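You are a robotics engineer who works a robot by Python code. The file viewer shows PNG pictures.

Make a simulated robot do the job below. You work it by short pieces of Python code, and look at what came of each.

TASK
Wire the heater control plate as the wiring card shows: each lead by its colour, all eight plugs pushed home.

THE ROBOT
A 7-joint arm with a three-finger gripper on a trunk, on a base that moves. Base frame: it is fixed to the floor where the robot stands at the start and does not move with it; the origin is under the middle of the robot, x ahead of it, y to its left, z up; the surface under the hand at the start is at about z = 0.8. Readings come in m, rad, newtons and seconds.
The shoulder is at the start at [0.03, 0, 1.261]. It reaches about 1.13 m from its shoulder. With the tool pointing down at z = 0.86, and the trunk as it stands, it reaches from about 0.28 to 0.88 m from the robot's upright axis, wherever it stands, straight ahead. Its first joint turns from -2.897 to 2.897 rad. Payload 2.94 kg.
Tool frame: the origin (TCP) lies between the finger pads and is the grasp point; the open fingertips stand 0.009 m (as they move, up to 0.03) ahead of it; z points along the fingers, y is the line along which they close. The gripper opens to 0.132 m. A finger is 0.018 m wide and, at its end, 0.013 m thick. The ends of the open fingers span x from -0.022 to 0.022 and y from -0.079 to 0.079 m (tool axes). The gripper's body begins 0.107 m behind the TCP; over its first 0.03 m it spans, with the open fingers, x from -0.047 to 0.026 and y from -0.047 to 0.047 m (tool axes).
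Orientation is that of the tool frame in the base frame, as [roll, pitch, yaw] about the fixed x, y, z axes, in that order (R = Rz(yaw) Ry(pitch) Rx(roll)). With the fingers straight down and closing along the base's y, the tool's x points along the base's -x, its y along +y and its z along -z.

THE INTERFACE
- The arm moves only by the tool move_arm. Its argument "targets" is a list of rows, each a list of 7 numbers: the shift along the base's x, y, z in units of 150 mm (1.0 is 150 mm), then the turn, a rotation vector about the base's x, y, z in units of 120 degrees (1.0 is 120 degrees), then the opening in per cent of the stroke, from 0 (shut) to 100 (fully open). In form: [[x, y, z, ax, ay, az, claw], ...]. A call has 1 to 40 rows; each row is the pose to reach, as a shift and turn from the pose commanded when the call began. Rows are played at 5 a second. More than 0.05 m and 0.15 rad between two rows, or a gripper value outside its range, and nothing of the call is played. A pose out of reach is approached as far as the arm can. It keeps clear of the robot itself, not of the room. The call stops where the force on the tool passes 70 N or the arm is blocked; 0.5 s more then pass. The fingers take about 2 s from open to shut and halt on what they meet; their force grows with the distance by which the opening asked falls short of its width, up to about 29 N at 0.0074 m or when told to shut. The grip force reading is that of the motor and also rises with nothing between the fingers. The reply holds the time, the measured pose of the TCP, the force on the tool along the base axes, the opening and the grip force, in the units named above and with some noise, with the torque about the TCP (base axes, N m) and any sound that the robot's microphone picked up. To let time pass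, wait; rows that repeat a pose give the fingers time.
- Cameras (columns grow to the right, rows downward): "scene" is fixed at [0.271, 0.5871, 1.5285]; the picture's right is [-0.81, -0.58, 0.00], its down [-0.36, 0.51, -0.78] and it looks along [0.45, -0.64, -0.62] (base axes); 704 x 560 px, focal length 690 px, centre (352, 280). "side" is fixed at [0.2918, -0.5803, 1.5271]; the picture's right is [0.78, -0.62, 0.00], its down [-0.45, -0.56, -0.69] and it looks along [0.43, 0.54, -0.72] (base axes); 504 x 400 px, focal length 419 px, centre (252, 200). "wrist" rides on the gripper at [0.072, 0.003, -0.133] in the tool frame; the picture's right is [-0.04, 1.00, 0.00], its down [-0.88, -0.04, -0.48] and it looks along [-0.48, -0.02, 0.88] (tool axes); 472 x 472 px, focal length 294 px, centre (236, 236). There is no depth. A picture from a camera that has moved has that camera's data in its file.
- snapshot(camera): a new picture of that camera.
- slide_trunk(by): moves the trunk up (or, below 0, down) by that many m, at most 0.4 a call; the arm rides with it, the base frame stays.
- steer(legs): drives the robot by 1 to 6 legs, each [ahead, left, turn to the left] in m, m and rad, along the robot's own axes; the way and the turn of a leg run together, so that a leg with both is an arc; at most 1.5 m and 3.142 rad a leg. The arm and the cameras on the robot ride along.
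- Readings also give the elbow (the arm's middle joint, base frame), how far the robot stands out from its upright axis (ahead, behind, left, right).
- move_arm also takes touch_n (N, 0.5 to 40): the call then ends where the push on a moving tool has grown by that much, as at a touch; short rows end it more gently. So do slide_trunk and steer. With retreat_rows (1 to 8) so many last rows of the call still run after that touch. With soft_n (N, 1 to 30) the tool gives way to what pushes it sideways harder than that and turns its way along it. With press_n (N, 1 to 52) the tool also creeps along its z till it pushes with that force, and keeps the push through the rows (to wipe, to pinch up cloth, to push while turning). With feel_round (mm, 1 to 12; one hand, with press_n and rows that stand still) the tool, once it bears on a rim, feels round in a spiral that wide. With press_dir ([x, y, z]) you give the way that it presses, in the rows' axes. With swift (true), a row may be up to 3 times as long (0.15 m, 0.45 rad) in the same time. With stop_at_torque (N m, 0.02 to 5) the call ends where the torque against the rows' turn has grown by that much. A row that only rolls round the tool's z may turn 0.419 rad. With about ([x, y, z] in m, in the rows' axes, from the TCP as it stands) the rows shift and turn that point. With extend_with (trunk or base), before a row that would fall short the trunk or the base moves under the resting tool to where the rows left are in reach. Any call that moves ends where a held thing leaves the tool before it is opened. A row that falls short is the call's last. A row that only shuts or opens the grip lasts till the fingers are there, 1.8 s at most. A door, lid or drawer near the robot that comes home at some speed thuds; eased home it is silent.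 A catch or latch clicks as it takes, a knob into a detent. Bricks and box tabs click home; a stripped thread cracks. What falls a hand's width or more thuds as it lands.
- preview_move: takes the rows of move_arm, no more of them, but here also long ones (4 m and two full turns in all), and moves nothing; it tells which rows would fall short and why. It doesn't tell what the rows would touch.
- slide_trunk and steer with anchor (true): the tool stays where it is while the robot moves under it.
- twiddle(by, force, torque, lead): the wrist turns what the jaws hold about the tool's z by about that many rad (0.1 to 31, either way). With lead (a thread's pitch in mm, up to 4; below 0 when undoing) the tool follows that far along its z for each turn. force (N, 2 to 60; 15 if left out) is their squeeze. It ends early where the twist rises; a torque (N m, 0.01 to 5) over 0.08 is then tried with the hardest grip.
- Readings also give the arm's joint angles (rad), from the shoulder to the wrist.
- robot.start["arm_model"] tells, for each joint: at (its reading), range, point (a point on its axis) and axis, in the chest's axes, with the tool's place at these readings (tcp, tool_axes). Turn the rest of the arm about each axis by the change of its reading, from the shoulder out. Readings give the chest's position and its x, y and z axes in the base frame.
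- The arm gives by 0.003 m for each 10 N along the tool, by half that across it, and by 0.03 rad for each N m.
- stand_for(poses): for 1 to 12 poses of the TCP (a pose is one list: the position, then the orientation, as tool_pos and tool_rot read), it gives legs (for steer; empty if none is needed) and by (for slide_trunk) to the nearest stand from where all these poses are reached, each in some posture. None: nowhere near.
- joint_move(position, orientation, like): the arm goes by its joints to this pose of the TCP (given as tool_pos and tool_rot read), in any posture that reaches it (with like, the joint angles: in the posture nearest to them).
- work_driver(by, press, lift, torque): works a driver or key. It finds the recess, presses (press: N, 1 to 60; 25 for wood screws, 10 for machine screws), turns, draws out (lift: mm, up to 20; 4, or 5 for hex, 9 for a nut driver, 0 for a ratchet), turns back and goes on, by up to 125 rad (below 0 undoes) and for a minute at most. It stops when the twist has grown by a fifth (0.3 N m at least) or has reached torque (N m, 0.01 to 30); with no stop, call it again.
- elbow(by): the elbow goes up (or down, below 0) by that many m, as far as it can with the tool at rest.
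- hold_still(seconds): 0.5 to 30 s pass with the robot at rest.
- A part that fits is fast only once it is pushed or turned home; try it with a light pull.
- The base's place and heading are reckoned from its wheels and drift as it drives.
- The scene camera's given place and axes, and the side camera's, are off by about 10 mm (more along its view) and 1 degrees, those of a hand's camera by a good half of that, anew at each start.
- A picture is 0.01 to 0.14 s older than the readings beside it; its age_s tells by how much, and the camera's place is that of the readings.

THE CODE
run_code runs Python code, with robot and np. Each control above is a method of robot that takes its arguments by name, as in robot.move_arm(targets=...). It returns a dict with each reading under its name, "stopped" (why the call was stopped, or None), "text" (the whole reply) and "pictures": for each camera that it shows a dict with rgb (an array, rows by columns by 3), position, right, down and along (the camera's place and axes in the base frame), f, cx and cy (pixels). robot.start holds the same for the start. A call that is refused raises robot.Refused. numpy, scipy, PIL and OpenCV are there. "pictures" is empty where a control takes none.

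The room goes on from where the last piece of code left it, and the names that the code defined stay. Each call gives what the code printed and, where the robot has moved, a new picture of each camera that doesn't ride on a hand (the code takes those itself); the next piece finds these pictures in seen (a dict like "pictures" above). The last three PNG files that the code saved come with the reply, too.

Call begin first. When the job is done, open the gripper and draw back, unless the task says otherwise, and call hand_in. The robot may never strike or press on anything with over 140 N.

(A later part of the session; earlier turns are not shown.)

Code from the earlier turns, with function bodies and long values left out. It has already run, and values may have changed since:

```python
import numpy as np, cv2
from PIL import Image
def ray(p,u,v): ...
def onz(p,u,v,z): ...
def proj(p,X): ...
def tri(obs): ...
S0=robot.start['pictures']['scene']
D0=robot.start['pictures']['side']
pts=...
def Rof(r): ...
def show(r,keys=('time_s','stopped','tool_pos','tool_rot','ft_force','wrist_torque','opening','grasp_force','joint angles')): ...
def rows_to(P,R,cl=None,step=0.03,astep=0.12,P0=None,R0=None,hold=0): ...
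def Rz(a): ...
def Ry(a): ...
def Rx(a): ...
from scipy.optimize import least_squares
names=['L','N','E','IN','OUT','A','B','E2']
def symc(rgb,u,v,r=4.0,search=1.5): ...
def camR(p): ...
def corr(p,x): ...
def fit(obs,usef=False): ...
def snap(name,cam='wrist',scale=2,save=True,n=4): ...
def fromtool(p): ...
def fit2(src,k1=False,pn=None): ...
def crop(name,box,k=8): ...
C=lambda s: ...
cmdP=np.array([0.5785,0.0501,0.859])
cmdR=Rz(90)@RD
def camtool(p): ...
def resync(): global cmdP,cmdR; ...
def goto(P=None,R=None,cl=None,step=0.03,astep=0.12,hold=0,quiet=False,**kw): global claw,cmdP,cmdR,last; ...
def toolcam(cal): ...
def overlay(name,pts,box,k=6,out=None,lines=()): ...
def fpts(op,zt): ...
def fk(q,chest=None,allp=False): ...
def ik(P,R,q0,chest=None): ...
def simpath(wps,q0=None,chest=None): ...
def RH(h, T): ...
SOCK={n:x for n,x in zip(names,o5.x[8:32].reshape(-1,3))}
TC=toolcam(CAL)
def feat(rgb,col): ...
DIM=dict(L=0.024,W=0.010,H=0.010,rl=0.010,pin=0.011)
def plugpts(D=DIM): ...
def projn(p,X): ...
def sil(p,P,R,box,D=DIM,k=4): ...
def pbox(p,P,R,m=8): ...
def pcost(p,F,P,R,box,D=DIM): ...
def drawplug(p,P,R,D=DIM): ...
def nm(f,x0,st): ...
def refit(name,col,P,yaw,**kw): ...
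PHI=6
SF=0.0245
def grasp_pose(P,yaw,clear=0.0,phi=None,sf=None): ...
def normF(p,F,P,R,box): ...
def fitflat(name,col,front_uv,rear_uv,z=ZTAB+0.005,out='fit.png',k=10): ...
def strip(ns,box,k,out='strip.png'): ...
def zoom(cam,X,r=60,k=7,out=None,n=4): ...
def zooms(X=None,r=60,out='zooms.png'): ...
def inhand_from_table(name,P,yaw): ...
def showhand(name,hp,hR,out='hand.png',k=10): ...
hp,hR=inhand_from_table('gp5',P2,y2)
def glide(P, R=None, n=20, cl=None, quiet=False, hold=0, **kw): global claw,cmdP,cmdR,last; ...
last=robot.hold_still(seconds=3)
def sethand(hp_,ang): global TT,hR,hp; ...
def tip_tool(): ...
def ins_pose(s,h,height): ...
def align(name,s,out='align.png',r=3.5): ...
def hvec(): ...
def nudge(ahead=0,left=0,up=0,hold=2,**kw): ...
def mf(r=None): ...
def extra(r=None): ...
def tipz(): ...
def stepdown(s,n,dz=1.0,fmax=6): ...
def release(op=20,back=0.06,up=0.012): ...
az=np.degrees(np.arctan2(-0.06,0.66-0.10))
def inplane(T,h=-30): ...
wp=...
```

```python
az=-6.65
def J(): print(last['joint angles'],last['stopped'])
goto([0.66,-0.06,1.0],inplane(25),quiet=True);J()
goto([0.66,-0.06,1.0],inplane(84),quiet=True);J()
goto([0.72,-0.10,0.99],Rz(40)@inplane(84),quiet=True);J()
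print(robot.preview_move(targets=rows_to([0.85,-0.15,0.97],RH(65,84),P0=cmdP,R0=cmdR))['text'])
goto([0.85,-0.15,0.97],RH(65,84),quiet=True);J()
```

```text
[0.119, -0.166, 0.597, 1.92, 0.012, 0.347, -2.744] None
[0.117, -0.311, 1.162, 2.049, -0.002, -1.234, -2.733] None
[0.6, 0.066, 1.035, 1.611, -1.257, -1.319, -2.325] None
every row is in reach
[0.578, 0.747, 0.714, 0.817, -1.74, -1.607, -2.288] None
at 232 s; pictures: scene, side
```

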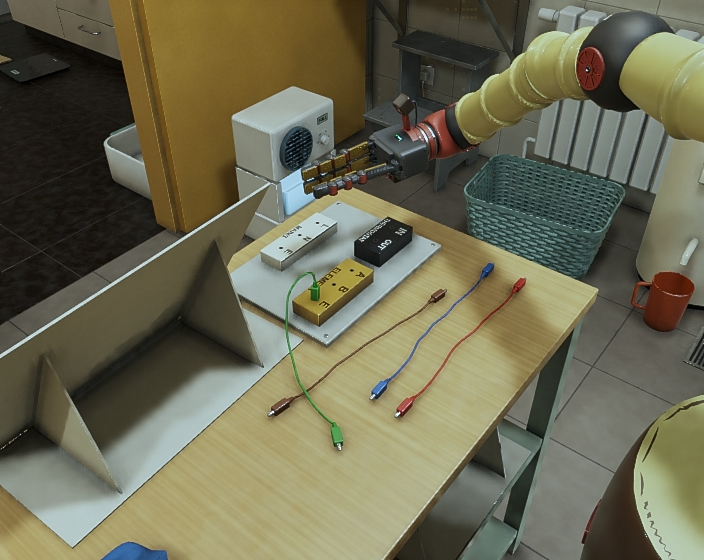

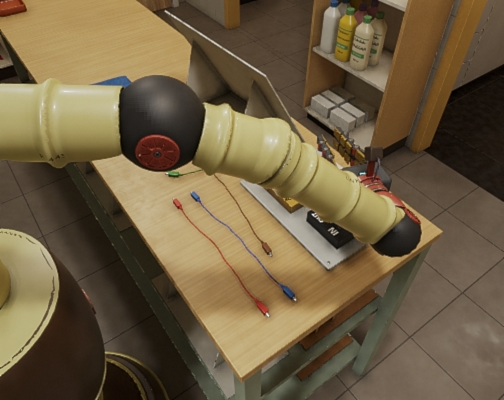

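```python
goto([0.72,-0.10,0.99],Rz(40)@inplane(84),quiet=True);J()
goto([0.66,-0.06,1.0],inplane(84),quiet=True);J()
goto([0.66,-0.06,1.0],inplane(0),quiet=True);J()
# calibrate the fixed cameras on the sockets, for rough work
def calfixed(p,uv,extra=()):
    X=[SOCK[n] for n in uv]+[e[0] for e in extra];U=[np.array(v) for v in uv.values()]+[np.array(e[1]) for e in extra]
    f=lambda x:np.r_[np.concatenate([proj(corr(p,np.r_[x,0]),a)-b for a,b in zip(X,U)])/0.3,x[:3]/0.015,x[3:]/0.02]
    o=least_squares(f,np.zeros(6));print(o.x,np.std(o.fun[:-6])*0.3);return np.r_[o.x,0]
uvS={n:symc(S0['rgb'],pts[n][0][0]/2,pts[n][0][1]/2,r=3,search=1)[1:] for n in names}
uvD={n:symc(D0['rgb'],pts[n][1][0]/3,pts[n][1][1]/3,r=2.5,search=1)[1:] for n in names}
exS=[([0.5686,0.048,0.807],(405,406)),([0.4945+0.012,-0.3445,0.807],(559,277))];exD=[([0.5686,0.048,0.807],(177,203.3)),([0.4945+0.012,-0.3445,0.807],(263.3,345.5))]
SC=corr(S0,calfixed(S0,uvS,exS));DC=corr(D0,calfixed(D0,uvD,exD))
a=onz(SC,339,445,0.807);b=onz(SC,336,428,0.807);print(a,b)
goto([0.62,0.06,0.95],RH(-50,-6),cl=35,quiet=True)
goto([0.61,0.125,0.885],RH(-45,-6),hold=3);snap('gq1')
```

```text
[0.599, 0.047, 1.059, 1.597, -1.257, -1.318, -2.32] None
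[0.119, -0.361, 1.215, 2.021, -0.002, -1.206, -2.731] None
[0.119, 0.082, 0.504, 1.637, 0.0, 0.908, -2.731] None
[-0.0022  0.008  -0.0155 -0.001   0.0021  0.0038] 0.2268430185733854
[-0.0014  0.0052 -0.0048 -0.0077  0.0023 -0.0032] 0.11176350064457109
[0.6036 0.1524 0.807 ] [0.6233 0.1323 0.807 ]
time_s=244.4 | stopped=None | tool_pos=[0.6099, 0.125, 0.884] | tool_rot=[3.14, 0.1, -0.793] | ft_force=[-0.2, -0.2, 0.0] | wrist_torque=[-0.01, -0.01, -0.01] | opening=0.0459 | grasp_force=0.1 | joint angles=[-0.202, 0.148, 0.621, 1.705, 0.127, 0.721, -2.243]
  >> ['mean force: [0.0, 0.19, -0.02]', "joints allow a turn about the tool's z of: [5.236, -0.698]"]
at 244 s; pictures: scene, side, gq1.png
```

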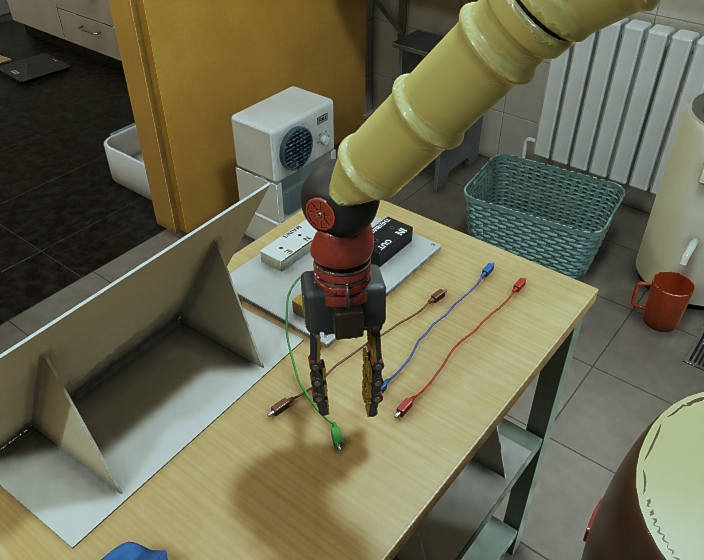

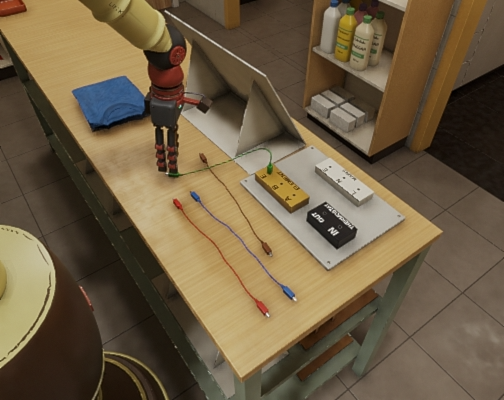

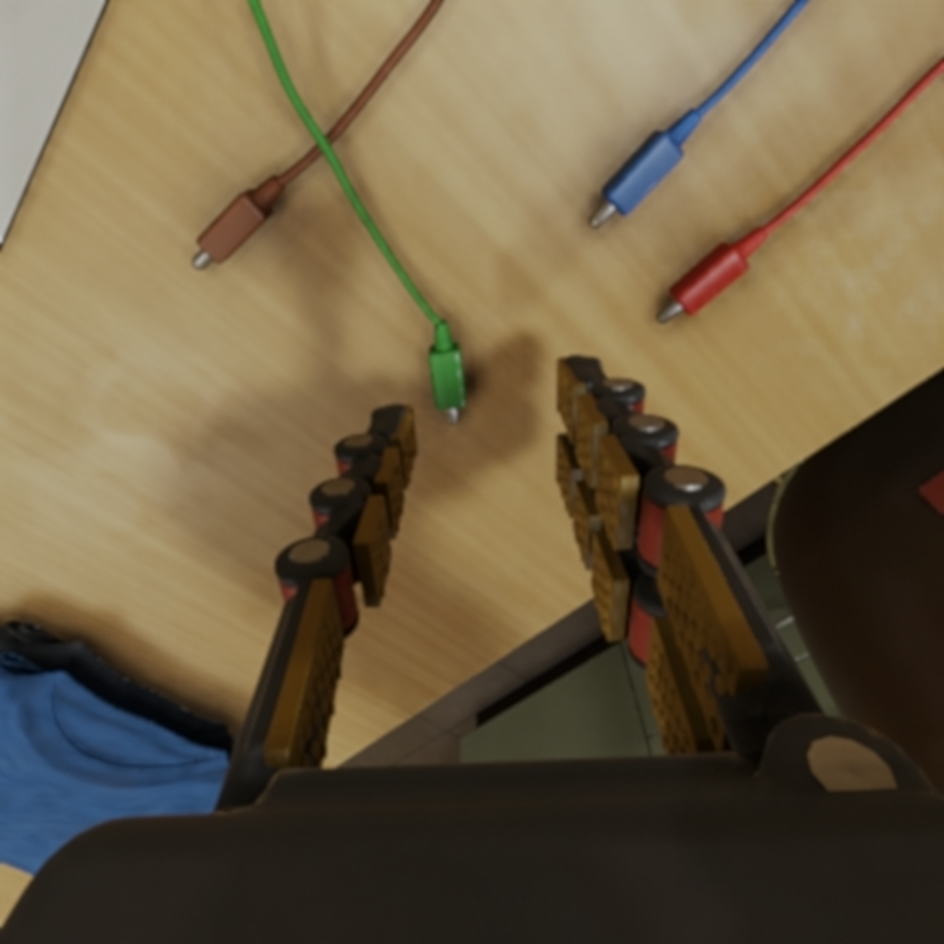

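```python
gP,gy=fitflat('gq1','green',(225,204),(222,173))
Pg,Rg=grasp_pose(gP,gy,0.025)
goto(Pg,Rg,cl=24,hold=4);snap('gq2',save=False);gP,gy=refit('gq2','green',gP,gy,out='fit2.png');zooms(gP,r=30)
```

```text
gq1 green front [0.6052 0.1478 0.807 ] yaw 137.0 cost 0.047
time_s=245.6 | stopped=None | tool_pos=[0.6254, 0.1285, 0.8553] | tool_rot=[-3.14, 0.099, -0.752] | ft_force=[0.0, -0.7, -0.4] | wrist_torque=[0.0, 0.01, -0.03] | opening=0.0322 | grasp_force=0.1 | joint angles=[-0.204, 0.22, 0.637, 1.655, 0.133, 0.686, -2.288]
  >> ['mean force: [0.12, 0.1, 0.13]', "joints allow a turn about the tool's z of: [5.236, -0.698]"]
gq2 green front [0.6067 0.1477 0.807 ] yaw 136.3 cost 0.082
at 246 s; pictures: scene, side, fit.png, fit2.png, zooms.png
```

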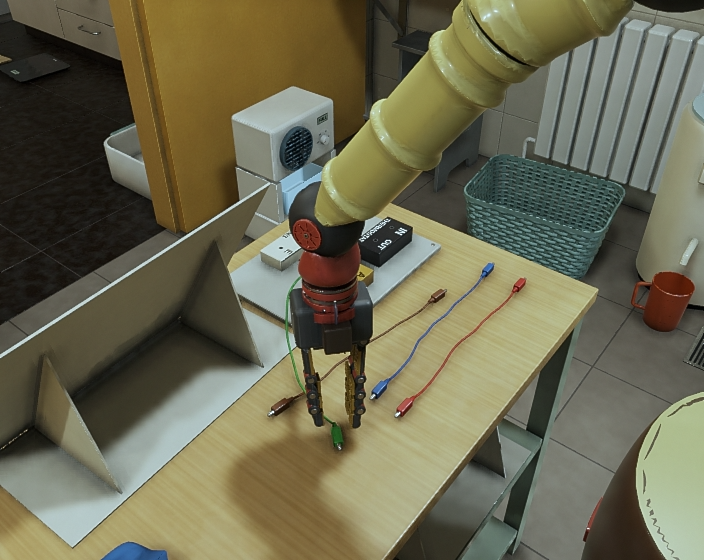

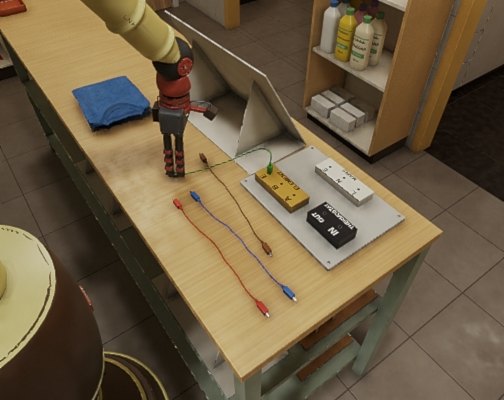

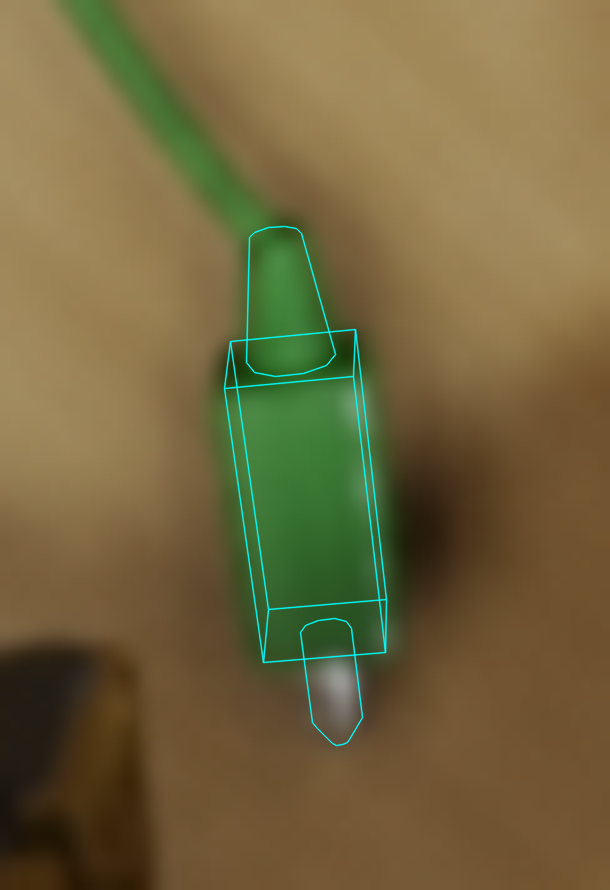

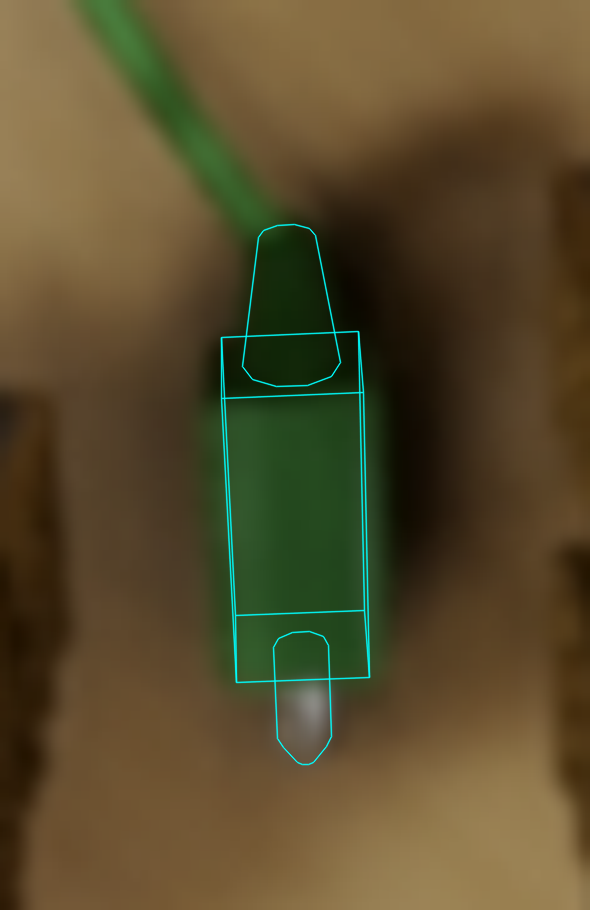

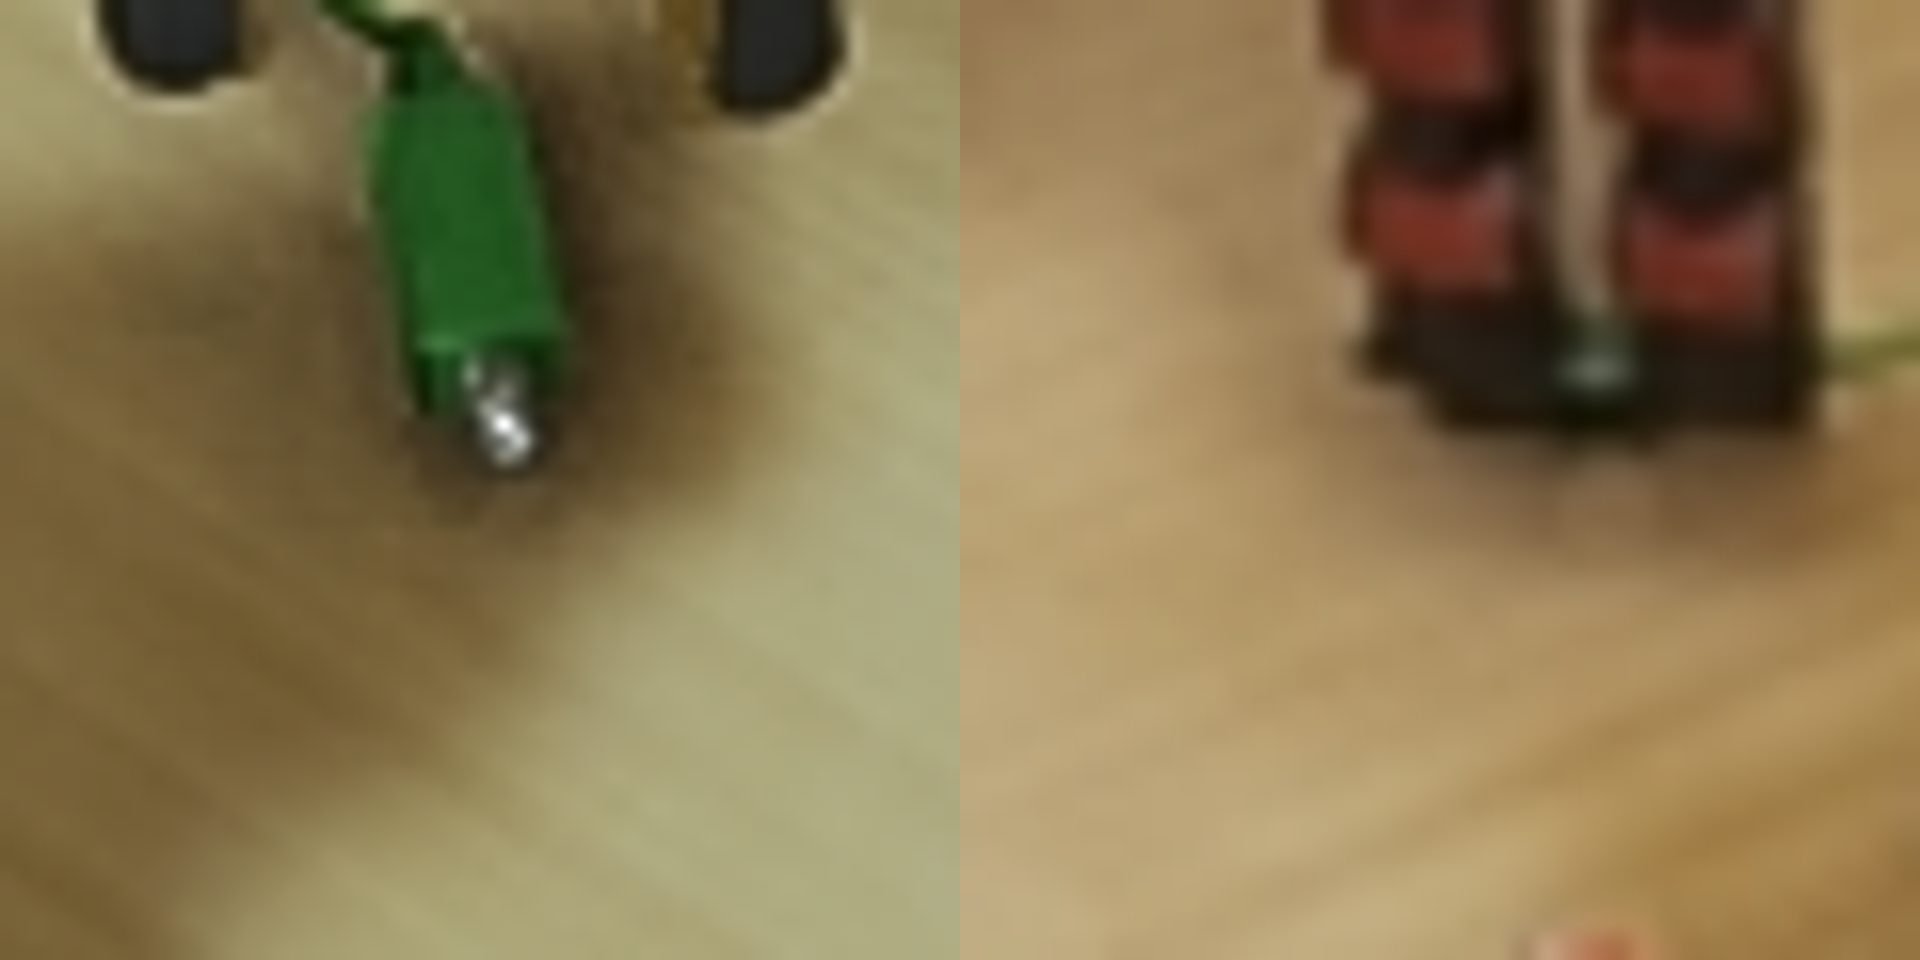

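```python
ZTAB=0.8005;ZT=0.0277
def setdim(wide): DIM.update(W=0.0128 if wide else 0.0105,H=0.0105 if wide else 0.0128);return ZTAB+DIM['H']/2
def grasp_pose(P,yaw,clear=0.0,phi=None,sf=None):
    phi=PHI if phi is None else phi;sf=SF if sf is None else sf
    R=RH(yaw+180,-phi);a=Rz(yaw)@[1,0,0]
    tip=P-a*sf;tip[2]=P[2]-DIM['H']/2+0.022*np.sin(np.radians(phi))+clear
    return tip-R[:,2]*ZT,R
gP[2]=setdim(True)
refit('gq1','green',gP,gy,out=None);gP,gy=refit('gq2','green',gP,gy,out='fit2.png')
def pick(P,yaw,col,tag):
    Pg,Rg=grasp_pose(P,yaw,0.008);op=(DIM['W']+0.0085)/0.132*100
    goto(Pg,Rg,cl=op,hold=3,quiet=True)
    goto(Pg-[0,0,0.012],step=0.001,touch_n=2.5,quiet=True);print('touch at',cmdP,'expected',Pg[2]-0.008)
    snap(tag+'a',save=False)
def grip(P,yaw,col,tag):
    goto(cmdP-[0,0,0.0005],cl=(DIM['W']-0.004)/0.132*100,hold=4,quiet=True);print(last['opening'],last['grasp_force'],mf())
    goto(cmdP,cl=0,hold=3,quiet=True);print(last['opening'],last['grasp_force'],mf());snap(tag+'b',save=False)
    P2,y2=refit(tag+'b',col,P,yaw,out=None);h_,R_=inhand_from_table(tag+'b',P2,y2)
    ang=np.degrees(np.arcsin(R_[2,0]));print('in hand',h_,ang,R_[1,0]);sethand(h_,ang)
    goto(cmdP+[0,0,0.02]-Rz(yaw)@[0.004,0,0],step=0.007,hold=2,quiet=True);snap(tag+'c',save=False);print(last['opening'],last['grasp_force'],extra())
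    Image.fromarray(np.concatenate([overlay(tag+k,[],(215,185,275,285),10,None,drawplug(TC,hp,hR) if k!='a' else ()) for k in 'abc'],1)).save('hand.png')
pick(gP,gy,'green','gq');crop('gqa',(200,165,290,285),8).save('pick.png')
```

```text
gq1 green front [0.6049 0.148  0.8057] yaw 136.9 cost 0.058
gq2 green front [0.606  0.1481 0.8057] yaw 136.3 cost 0.055
RESYNC off 0.0045
time_s=248.9 | stopped=stopped in row 9: the force on the tool changed by as much as was asked; the commanded pose now lies on the row's line, as far along as the tool got | tool_pos=[0.6248, 0.1298, 0.8307] | tool_rot=[-3.14, 0.099, -0.76] | ft_force=[-0.1, -0.2, 0.4] | wrist_torque=[0.0, 0.04, 0.0] | opening=0.0208 | grasp_force=0.0 | joint angles=[-0.204, 0.255, 0.656, 1.639, 0.14, 0.648, -2.286]
  >> ["joints allow a turn about the tool's z of: [5.236, -0.698]", "stopped in row 9: the force on the tool changed by as much as was asked; the commanded pose now lies on the row's line, as far along as the tool got"]
touch at [0.6257 0.1284 0.8315] expected 0.8303478826935895
at 249 s; pictures: scene, side, fit2.png, pick.png
```

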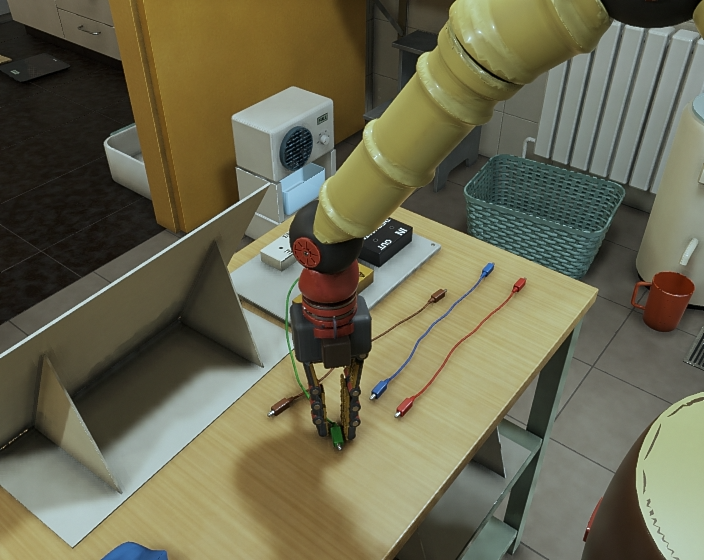

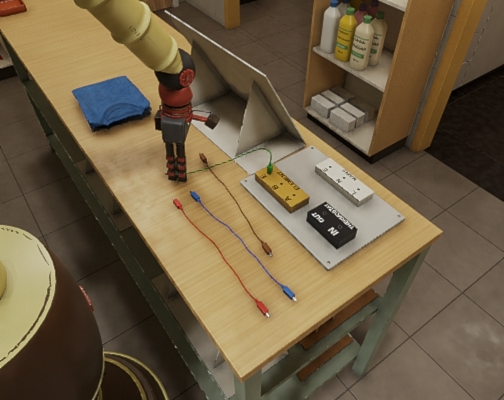

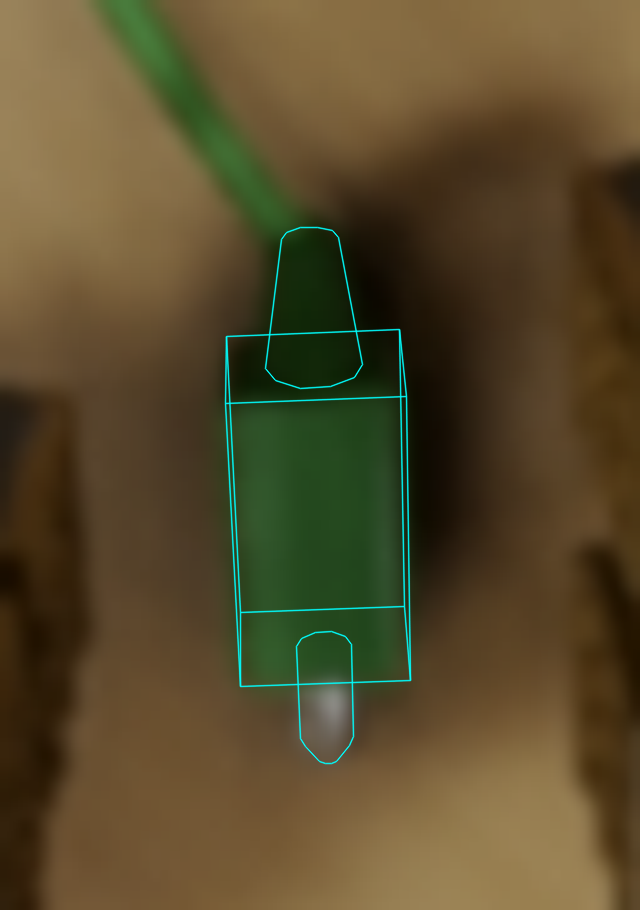

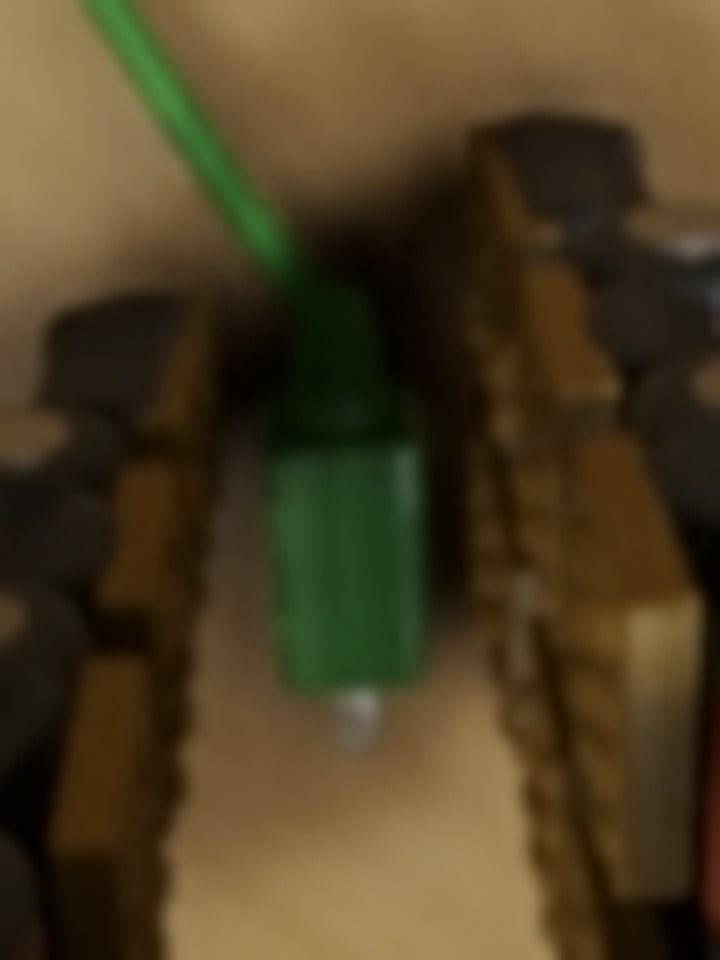

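```python
grip(gP,gy,'green','gq');zooms(r=40)
```

```text
0.0134 12.8 [ 0.12 -0.17  1.06]
0.0129 29.1 [-0.54 -0.38  2.13]
gqb green front [0.606  0.148  0.8057] yaw 135.0 cost 0.109
in hand [-0.0257 -0.0002  0.0285] 5.632918186403058 -0.016198092867212643
RESYNC off 0.0024
time_s=253.8 | stopped=stopped in row 5: the held thing left the tool; the commanded pose is now the measured one | tool_pos=[0.6275, 0.1275, 0.8501] | tool_rot=[3.139, 0.101, -0.769] | ft_force=[0.0, -0.6, 0.4] | wrist_torque=[0.0, 0.0, 0.01] | opening=0.0001 | grasp_force=23.6 | joint angles=[-0.201, 0.234, 0.639, 1.642, 0.129, 0.686, -2.271]
  >> ['mean force: [0.21, 0.0, -0.2]', "joints allow a turn about the tool's z of: [5.236, -0.698]", 'stopped in row 5: the held thing left the tool; the commanded pose is now the measured one']
0.0001 23.6 ['stopped in row 5: the held thing left the tool; the commanded pose is now the measured one']
at 254 s; pictures: scene, side, hand.png, zooms.png
```

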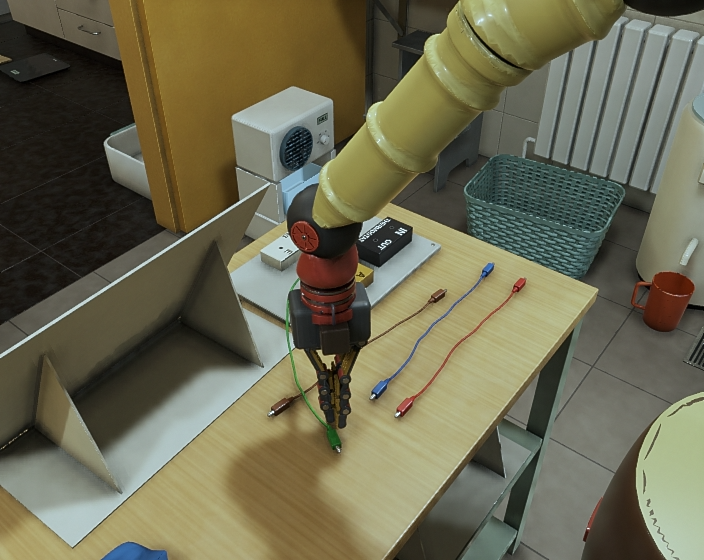

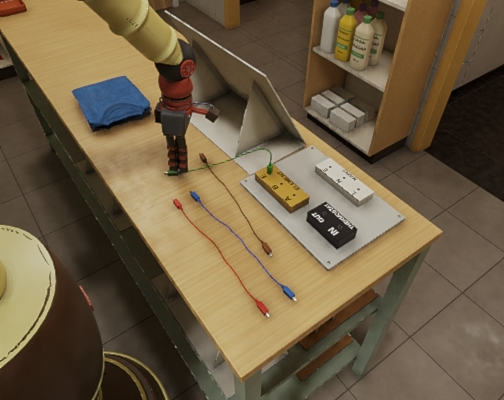

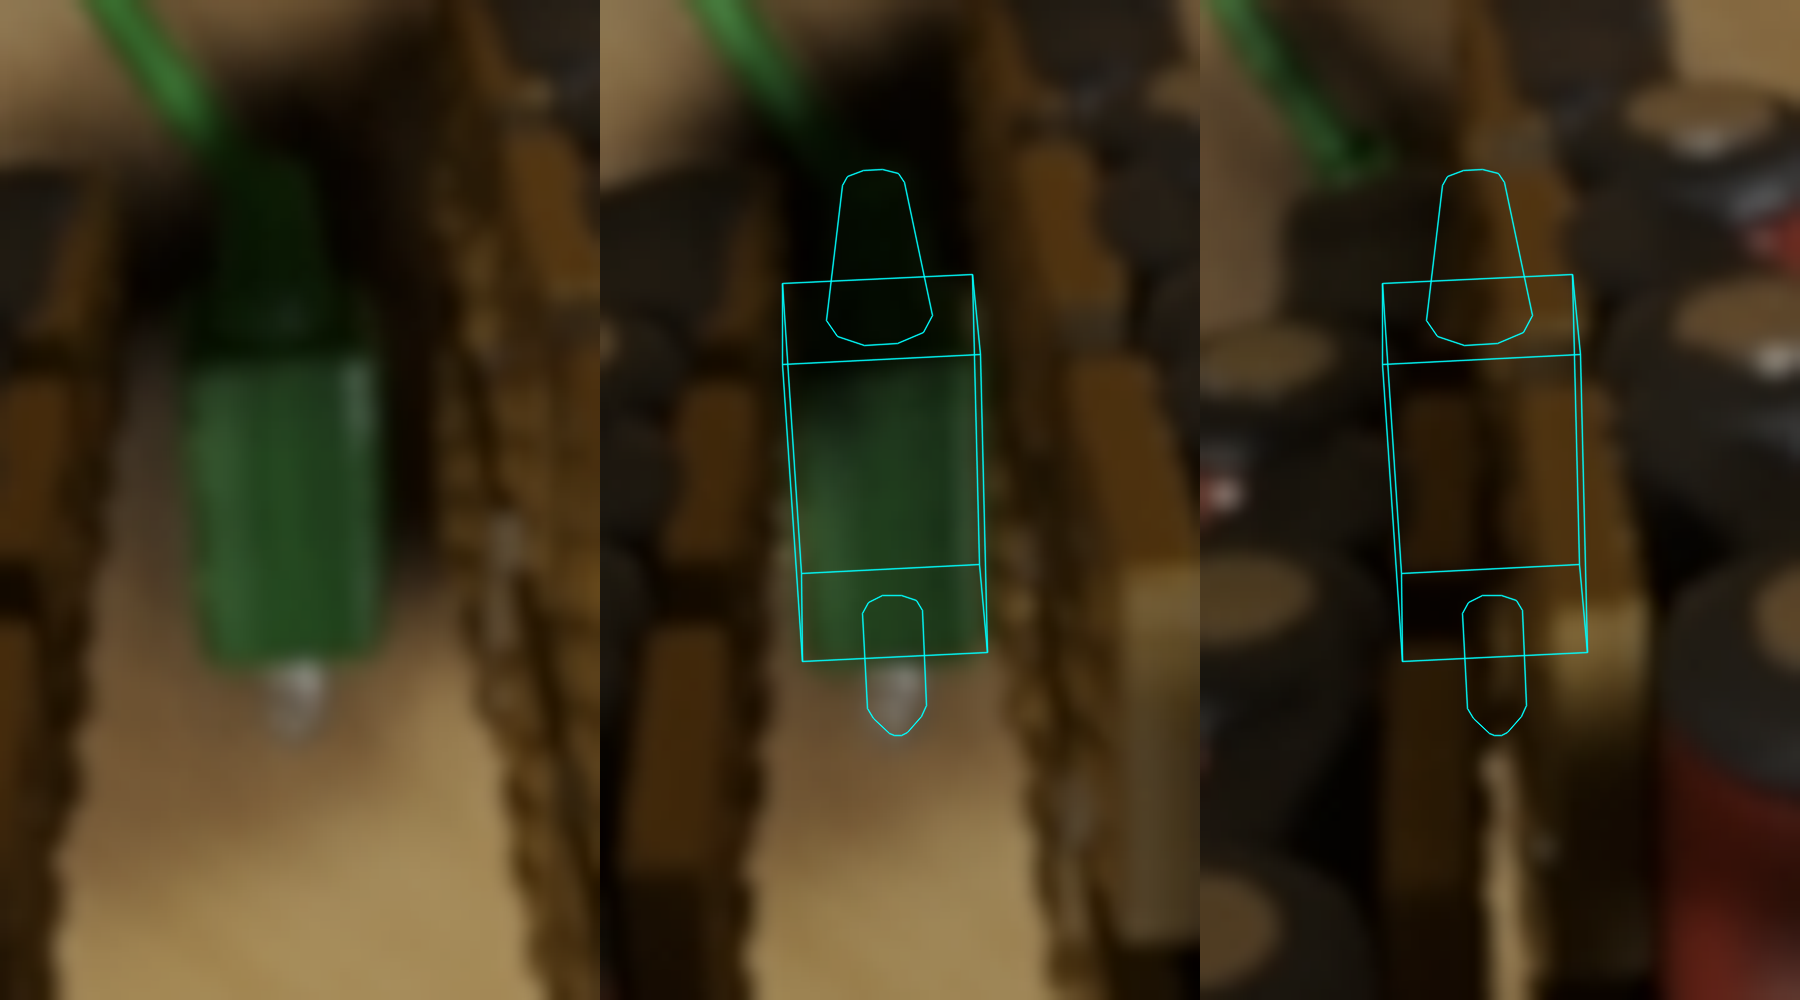

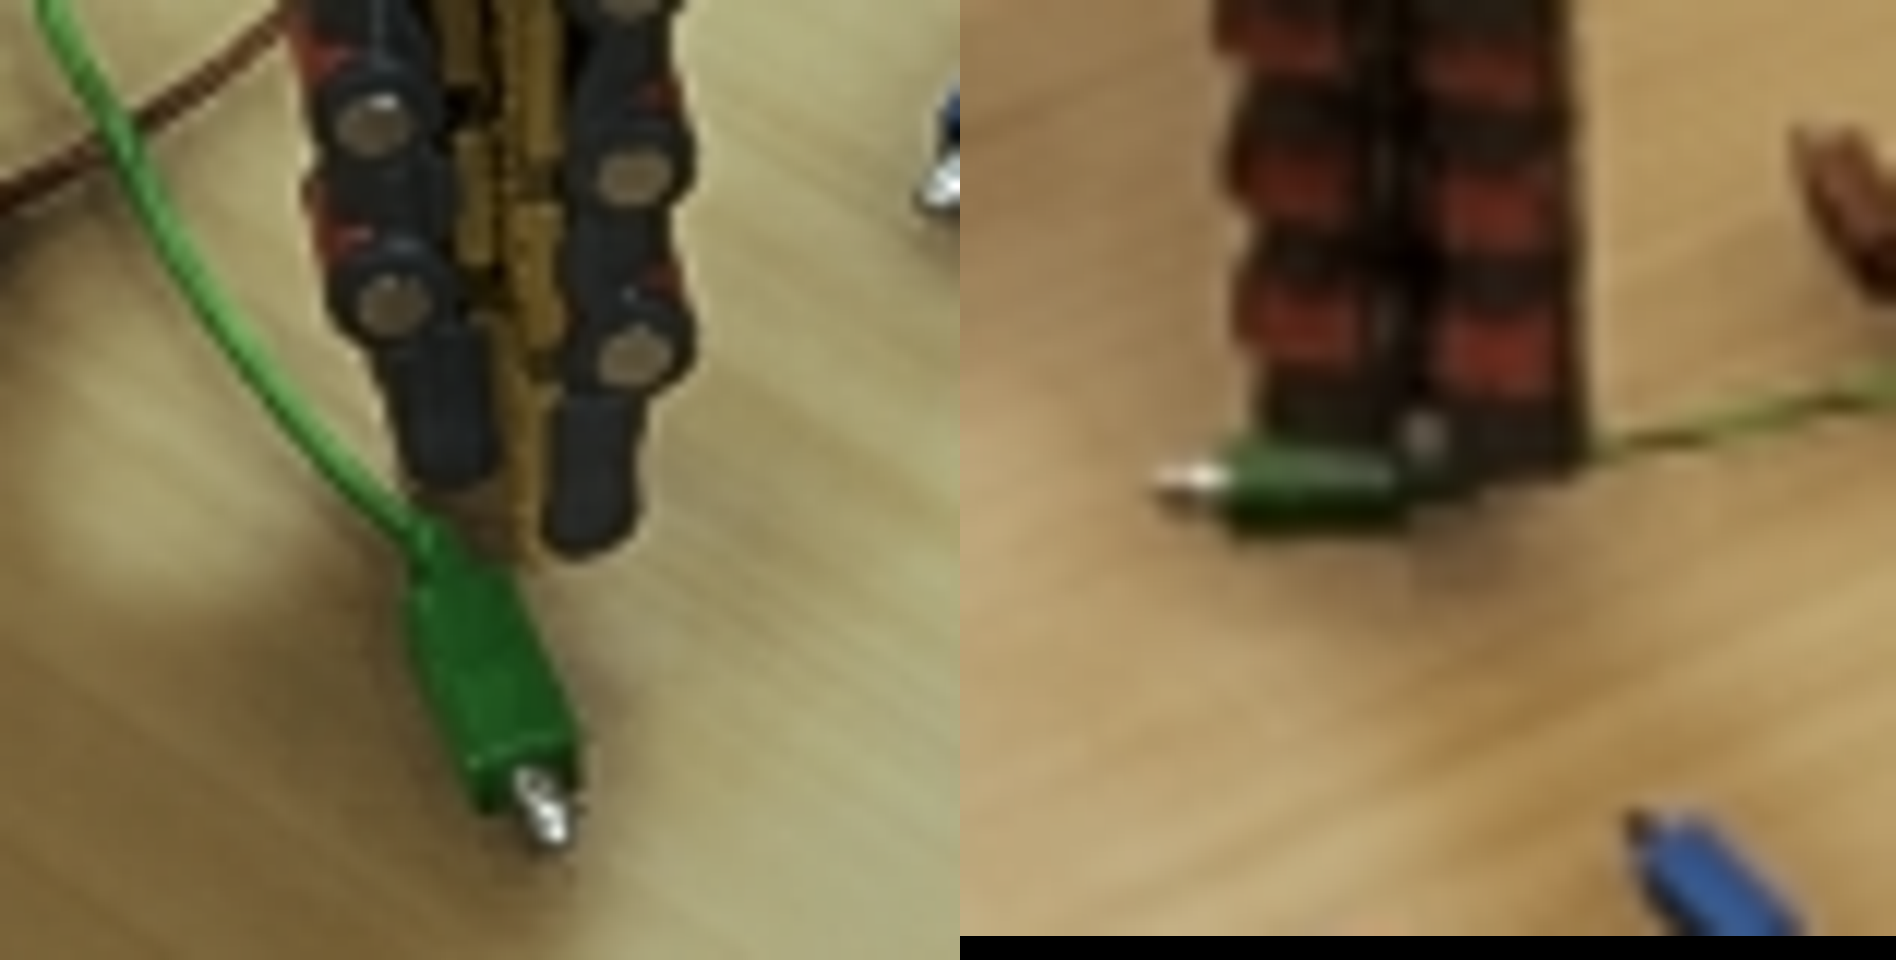

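```python
goto(cmdP+[0,0,0.015],cl=26,hold=5,quiet=True);snap('gq3')
gP,gy=refit('gq3','green',gP,gy+5,out='fit2.png')
print('plate screws',tri([(C('c4'),156/2,150/2),(C('c2'),732/2,73/2),(C('c10'),205/2,213/2),(C('c8'),266/2,606/2)]))
print('plate corner',tri([(C('c4'),131/2,124/2),(C('c2'),756/2,45/2),(C('c10'),187/2,195/2),(C('c1'),835/2,305/2)]))
```

```text
gq3 green front [0.6038 0.1522 0.8057] yaw 145.6 cost 0.061
plate screws (array([ 0.7217, -0.2938,  0.8116]), [array([ 0.8, -1.1]), array([-0.3,  0. ]), array([0.4, 0.9]), array([0.2, 1.2])])
plate corner (array([ 0.7113, -0.3039,  0.8094]), [array([-0. , -0.5]), array([ 0.3, -0.1]), array([-0.1,  0.7]), array([-0.2,  0.3])])
at 255 s; pictures: scene, side, gq3.png, fit2.png
```

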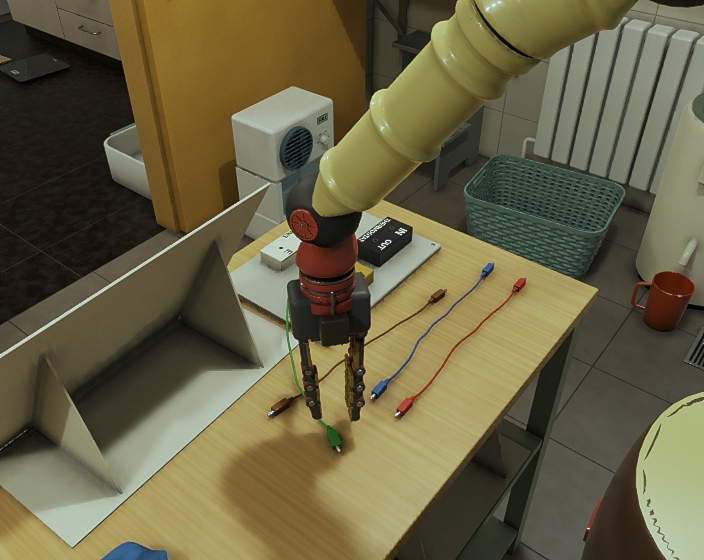

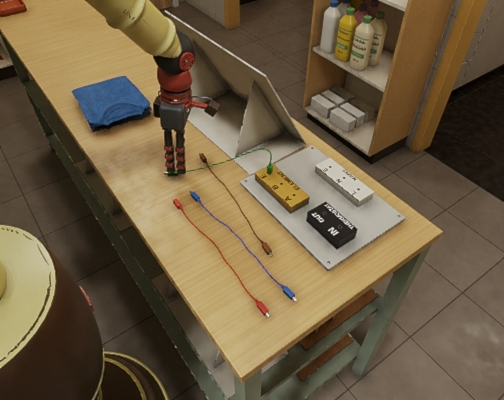

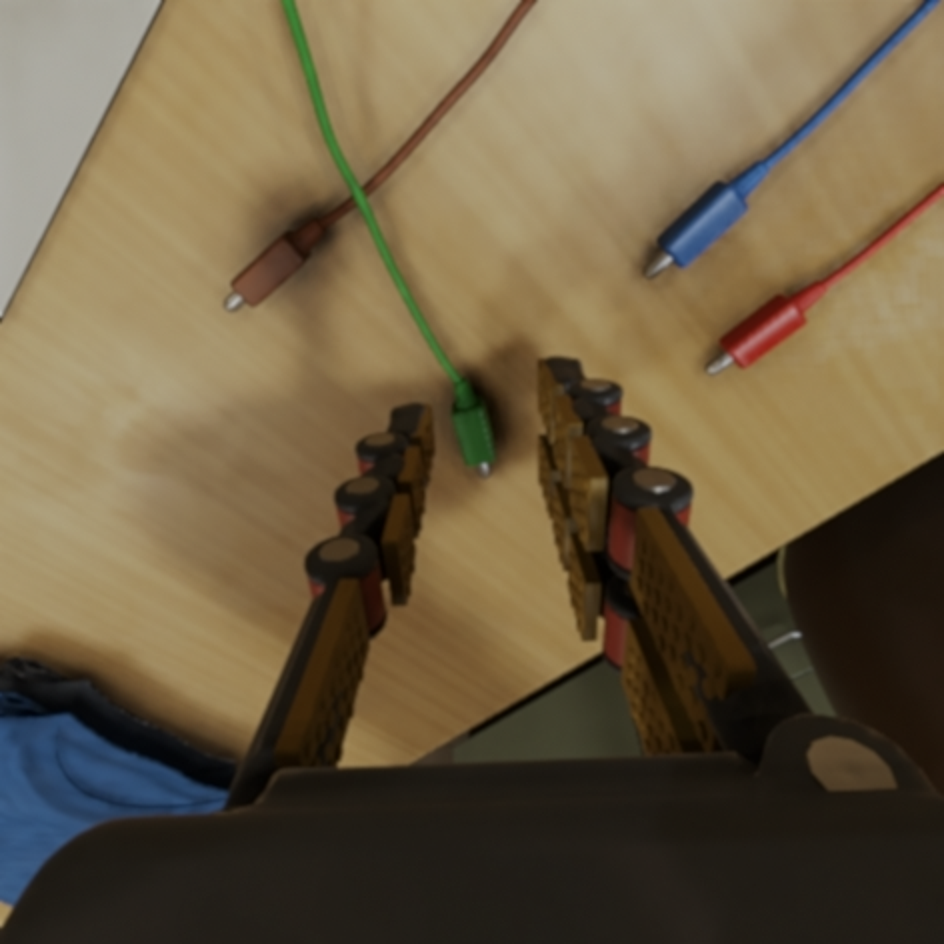

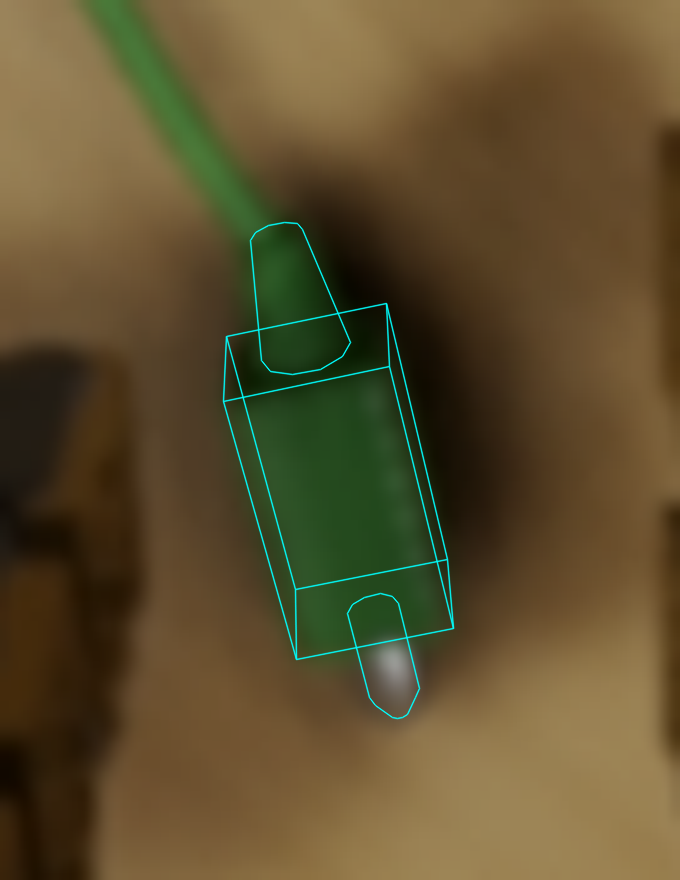

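```python
PHI=3;SF=0.0232
Pg,Rg=grasp_pose(gP,gy,0.022)
goto(Pg,Rg,hold=3,quiet=True);snap('gq4',save=False);gP,gy=refit('gq4','green',gP,gy,out=None)
def seat(fz=2.0,n=6):
    for i in range(n):
        f=mf()
        if f[2]>fz: break
        nudge(up=-0.5,hold=4)
    print('seated',cmdP,last['tool_pos'],mf(),last['opening'])
pick(gP,gy,'green','gq')
goto(cl=(DIM['W']+0.003)/0.132*100,hold=4,quiet=True);print(last['opening'],mf())
seat(2.0)
def grip(P,yaw,col,tag,lift=0.004):
    goto(cl=(DIM['W']-0.004)/0.132*100,hold=4,quiet=True);print(last['opening'],last['grasp_force'],mf())
    goto(cl=0,hold=3,quiet=True);print(last['opening'],last['grasp_force'],mf());snap(tag+'b',save=False)
    P2,y2=refit(tag+'b',col,P,yaw,out=None);h_,R_=inhand_from_table(tag+'b',P2,y2)
    ang=np.degrees(np.arcsin(R_[2,0]));print('in hand',h_,ang,R_[1,0]);sethand(h_,ang)
    goto(cmdP+[0,0,lift],step=0.002,hold=10,quiet=True);snap(tag+'c',save=False);print(last['opening'],last['grasp_force'],extra())
    Image.fromarray(np.concatenate([overlay(tag+k,[],(215,185,275,285),10,None,drawplug(TC,hp,hR) if k!='a' else ()) for k in 'abc'],1)).save('hand.png')
grip(gP,gy,'green','gq',0.006);zooms(r=30)
```

```text
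gq4 green front [0.6042 0.1521 0.8057] yaw 146.7 cost 0.058
RESYNC off 0.0053
time_s=259.5 | stopped=stopped in row 9: the force on the tool changed by as much as was asked; the commanded pose now lies on the row's line, as far along as the tool got | tool_pos=[0.625, 0.1366, 0.8302] | tool_rot=[3.139, 0.053, -0.583] | ft_force=[-0.5, 0.0, 0.8] | wrist_torque=[0.02, 0.01, 0.02] | opening=0.0208 | grasp_force=0.1 | joint angles=[-0.246, 0.246, 0.663, 1.644, 0.066, 0.621, -2.365]
  >> ["joints allow a turn about the tool's z of: [5.236, -0.524]", "stopped in row 9: the force on the tool changed by as much as was asked; the commanded pose now lies on the row's line, as far along as the tool got"]
touch at [0.625  0.1376 0.8301] expected 0.8293134291500465
0.0156 [-0.21 -0.03  0.3 ]
seated [0.625  0.1376 0.8276] [0.6259, 0.1381, 0.8291] [-1.14 -1.02  4.34] 0.0158
0.0131 12.7 [-1.99 -0.77  4.93]
0.0128 28.4 [-1.35 -1.14  4.57]
gqb green front [0.6045 0.1508 0.8057] yaw 145.4 cost 0.105
in hand [-0.0238 -0.0004  0.0259] 3.1047467397874056 -0.01894213289434764
0.0128 28.7 []
at 272 s; pictures: scene, side, hand.png, zooms.png
```

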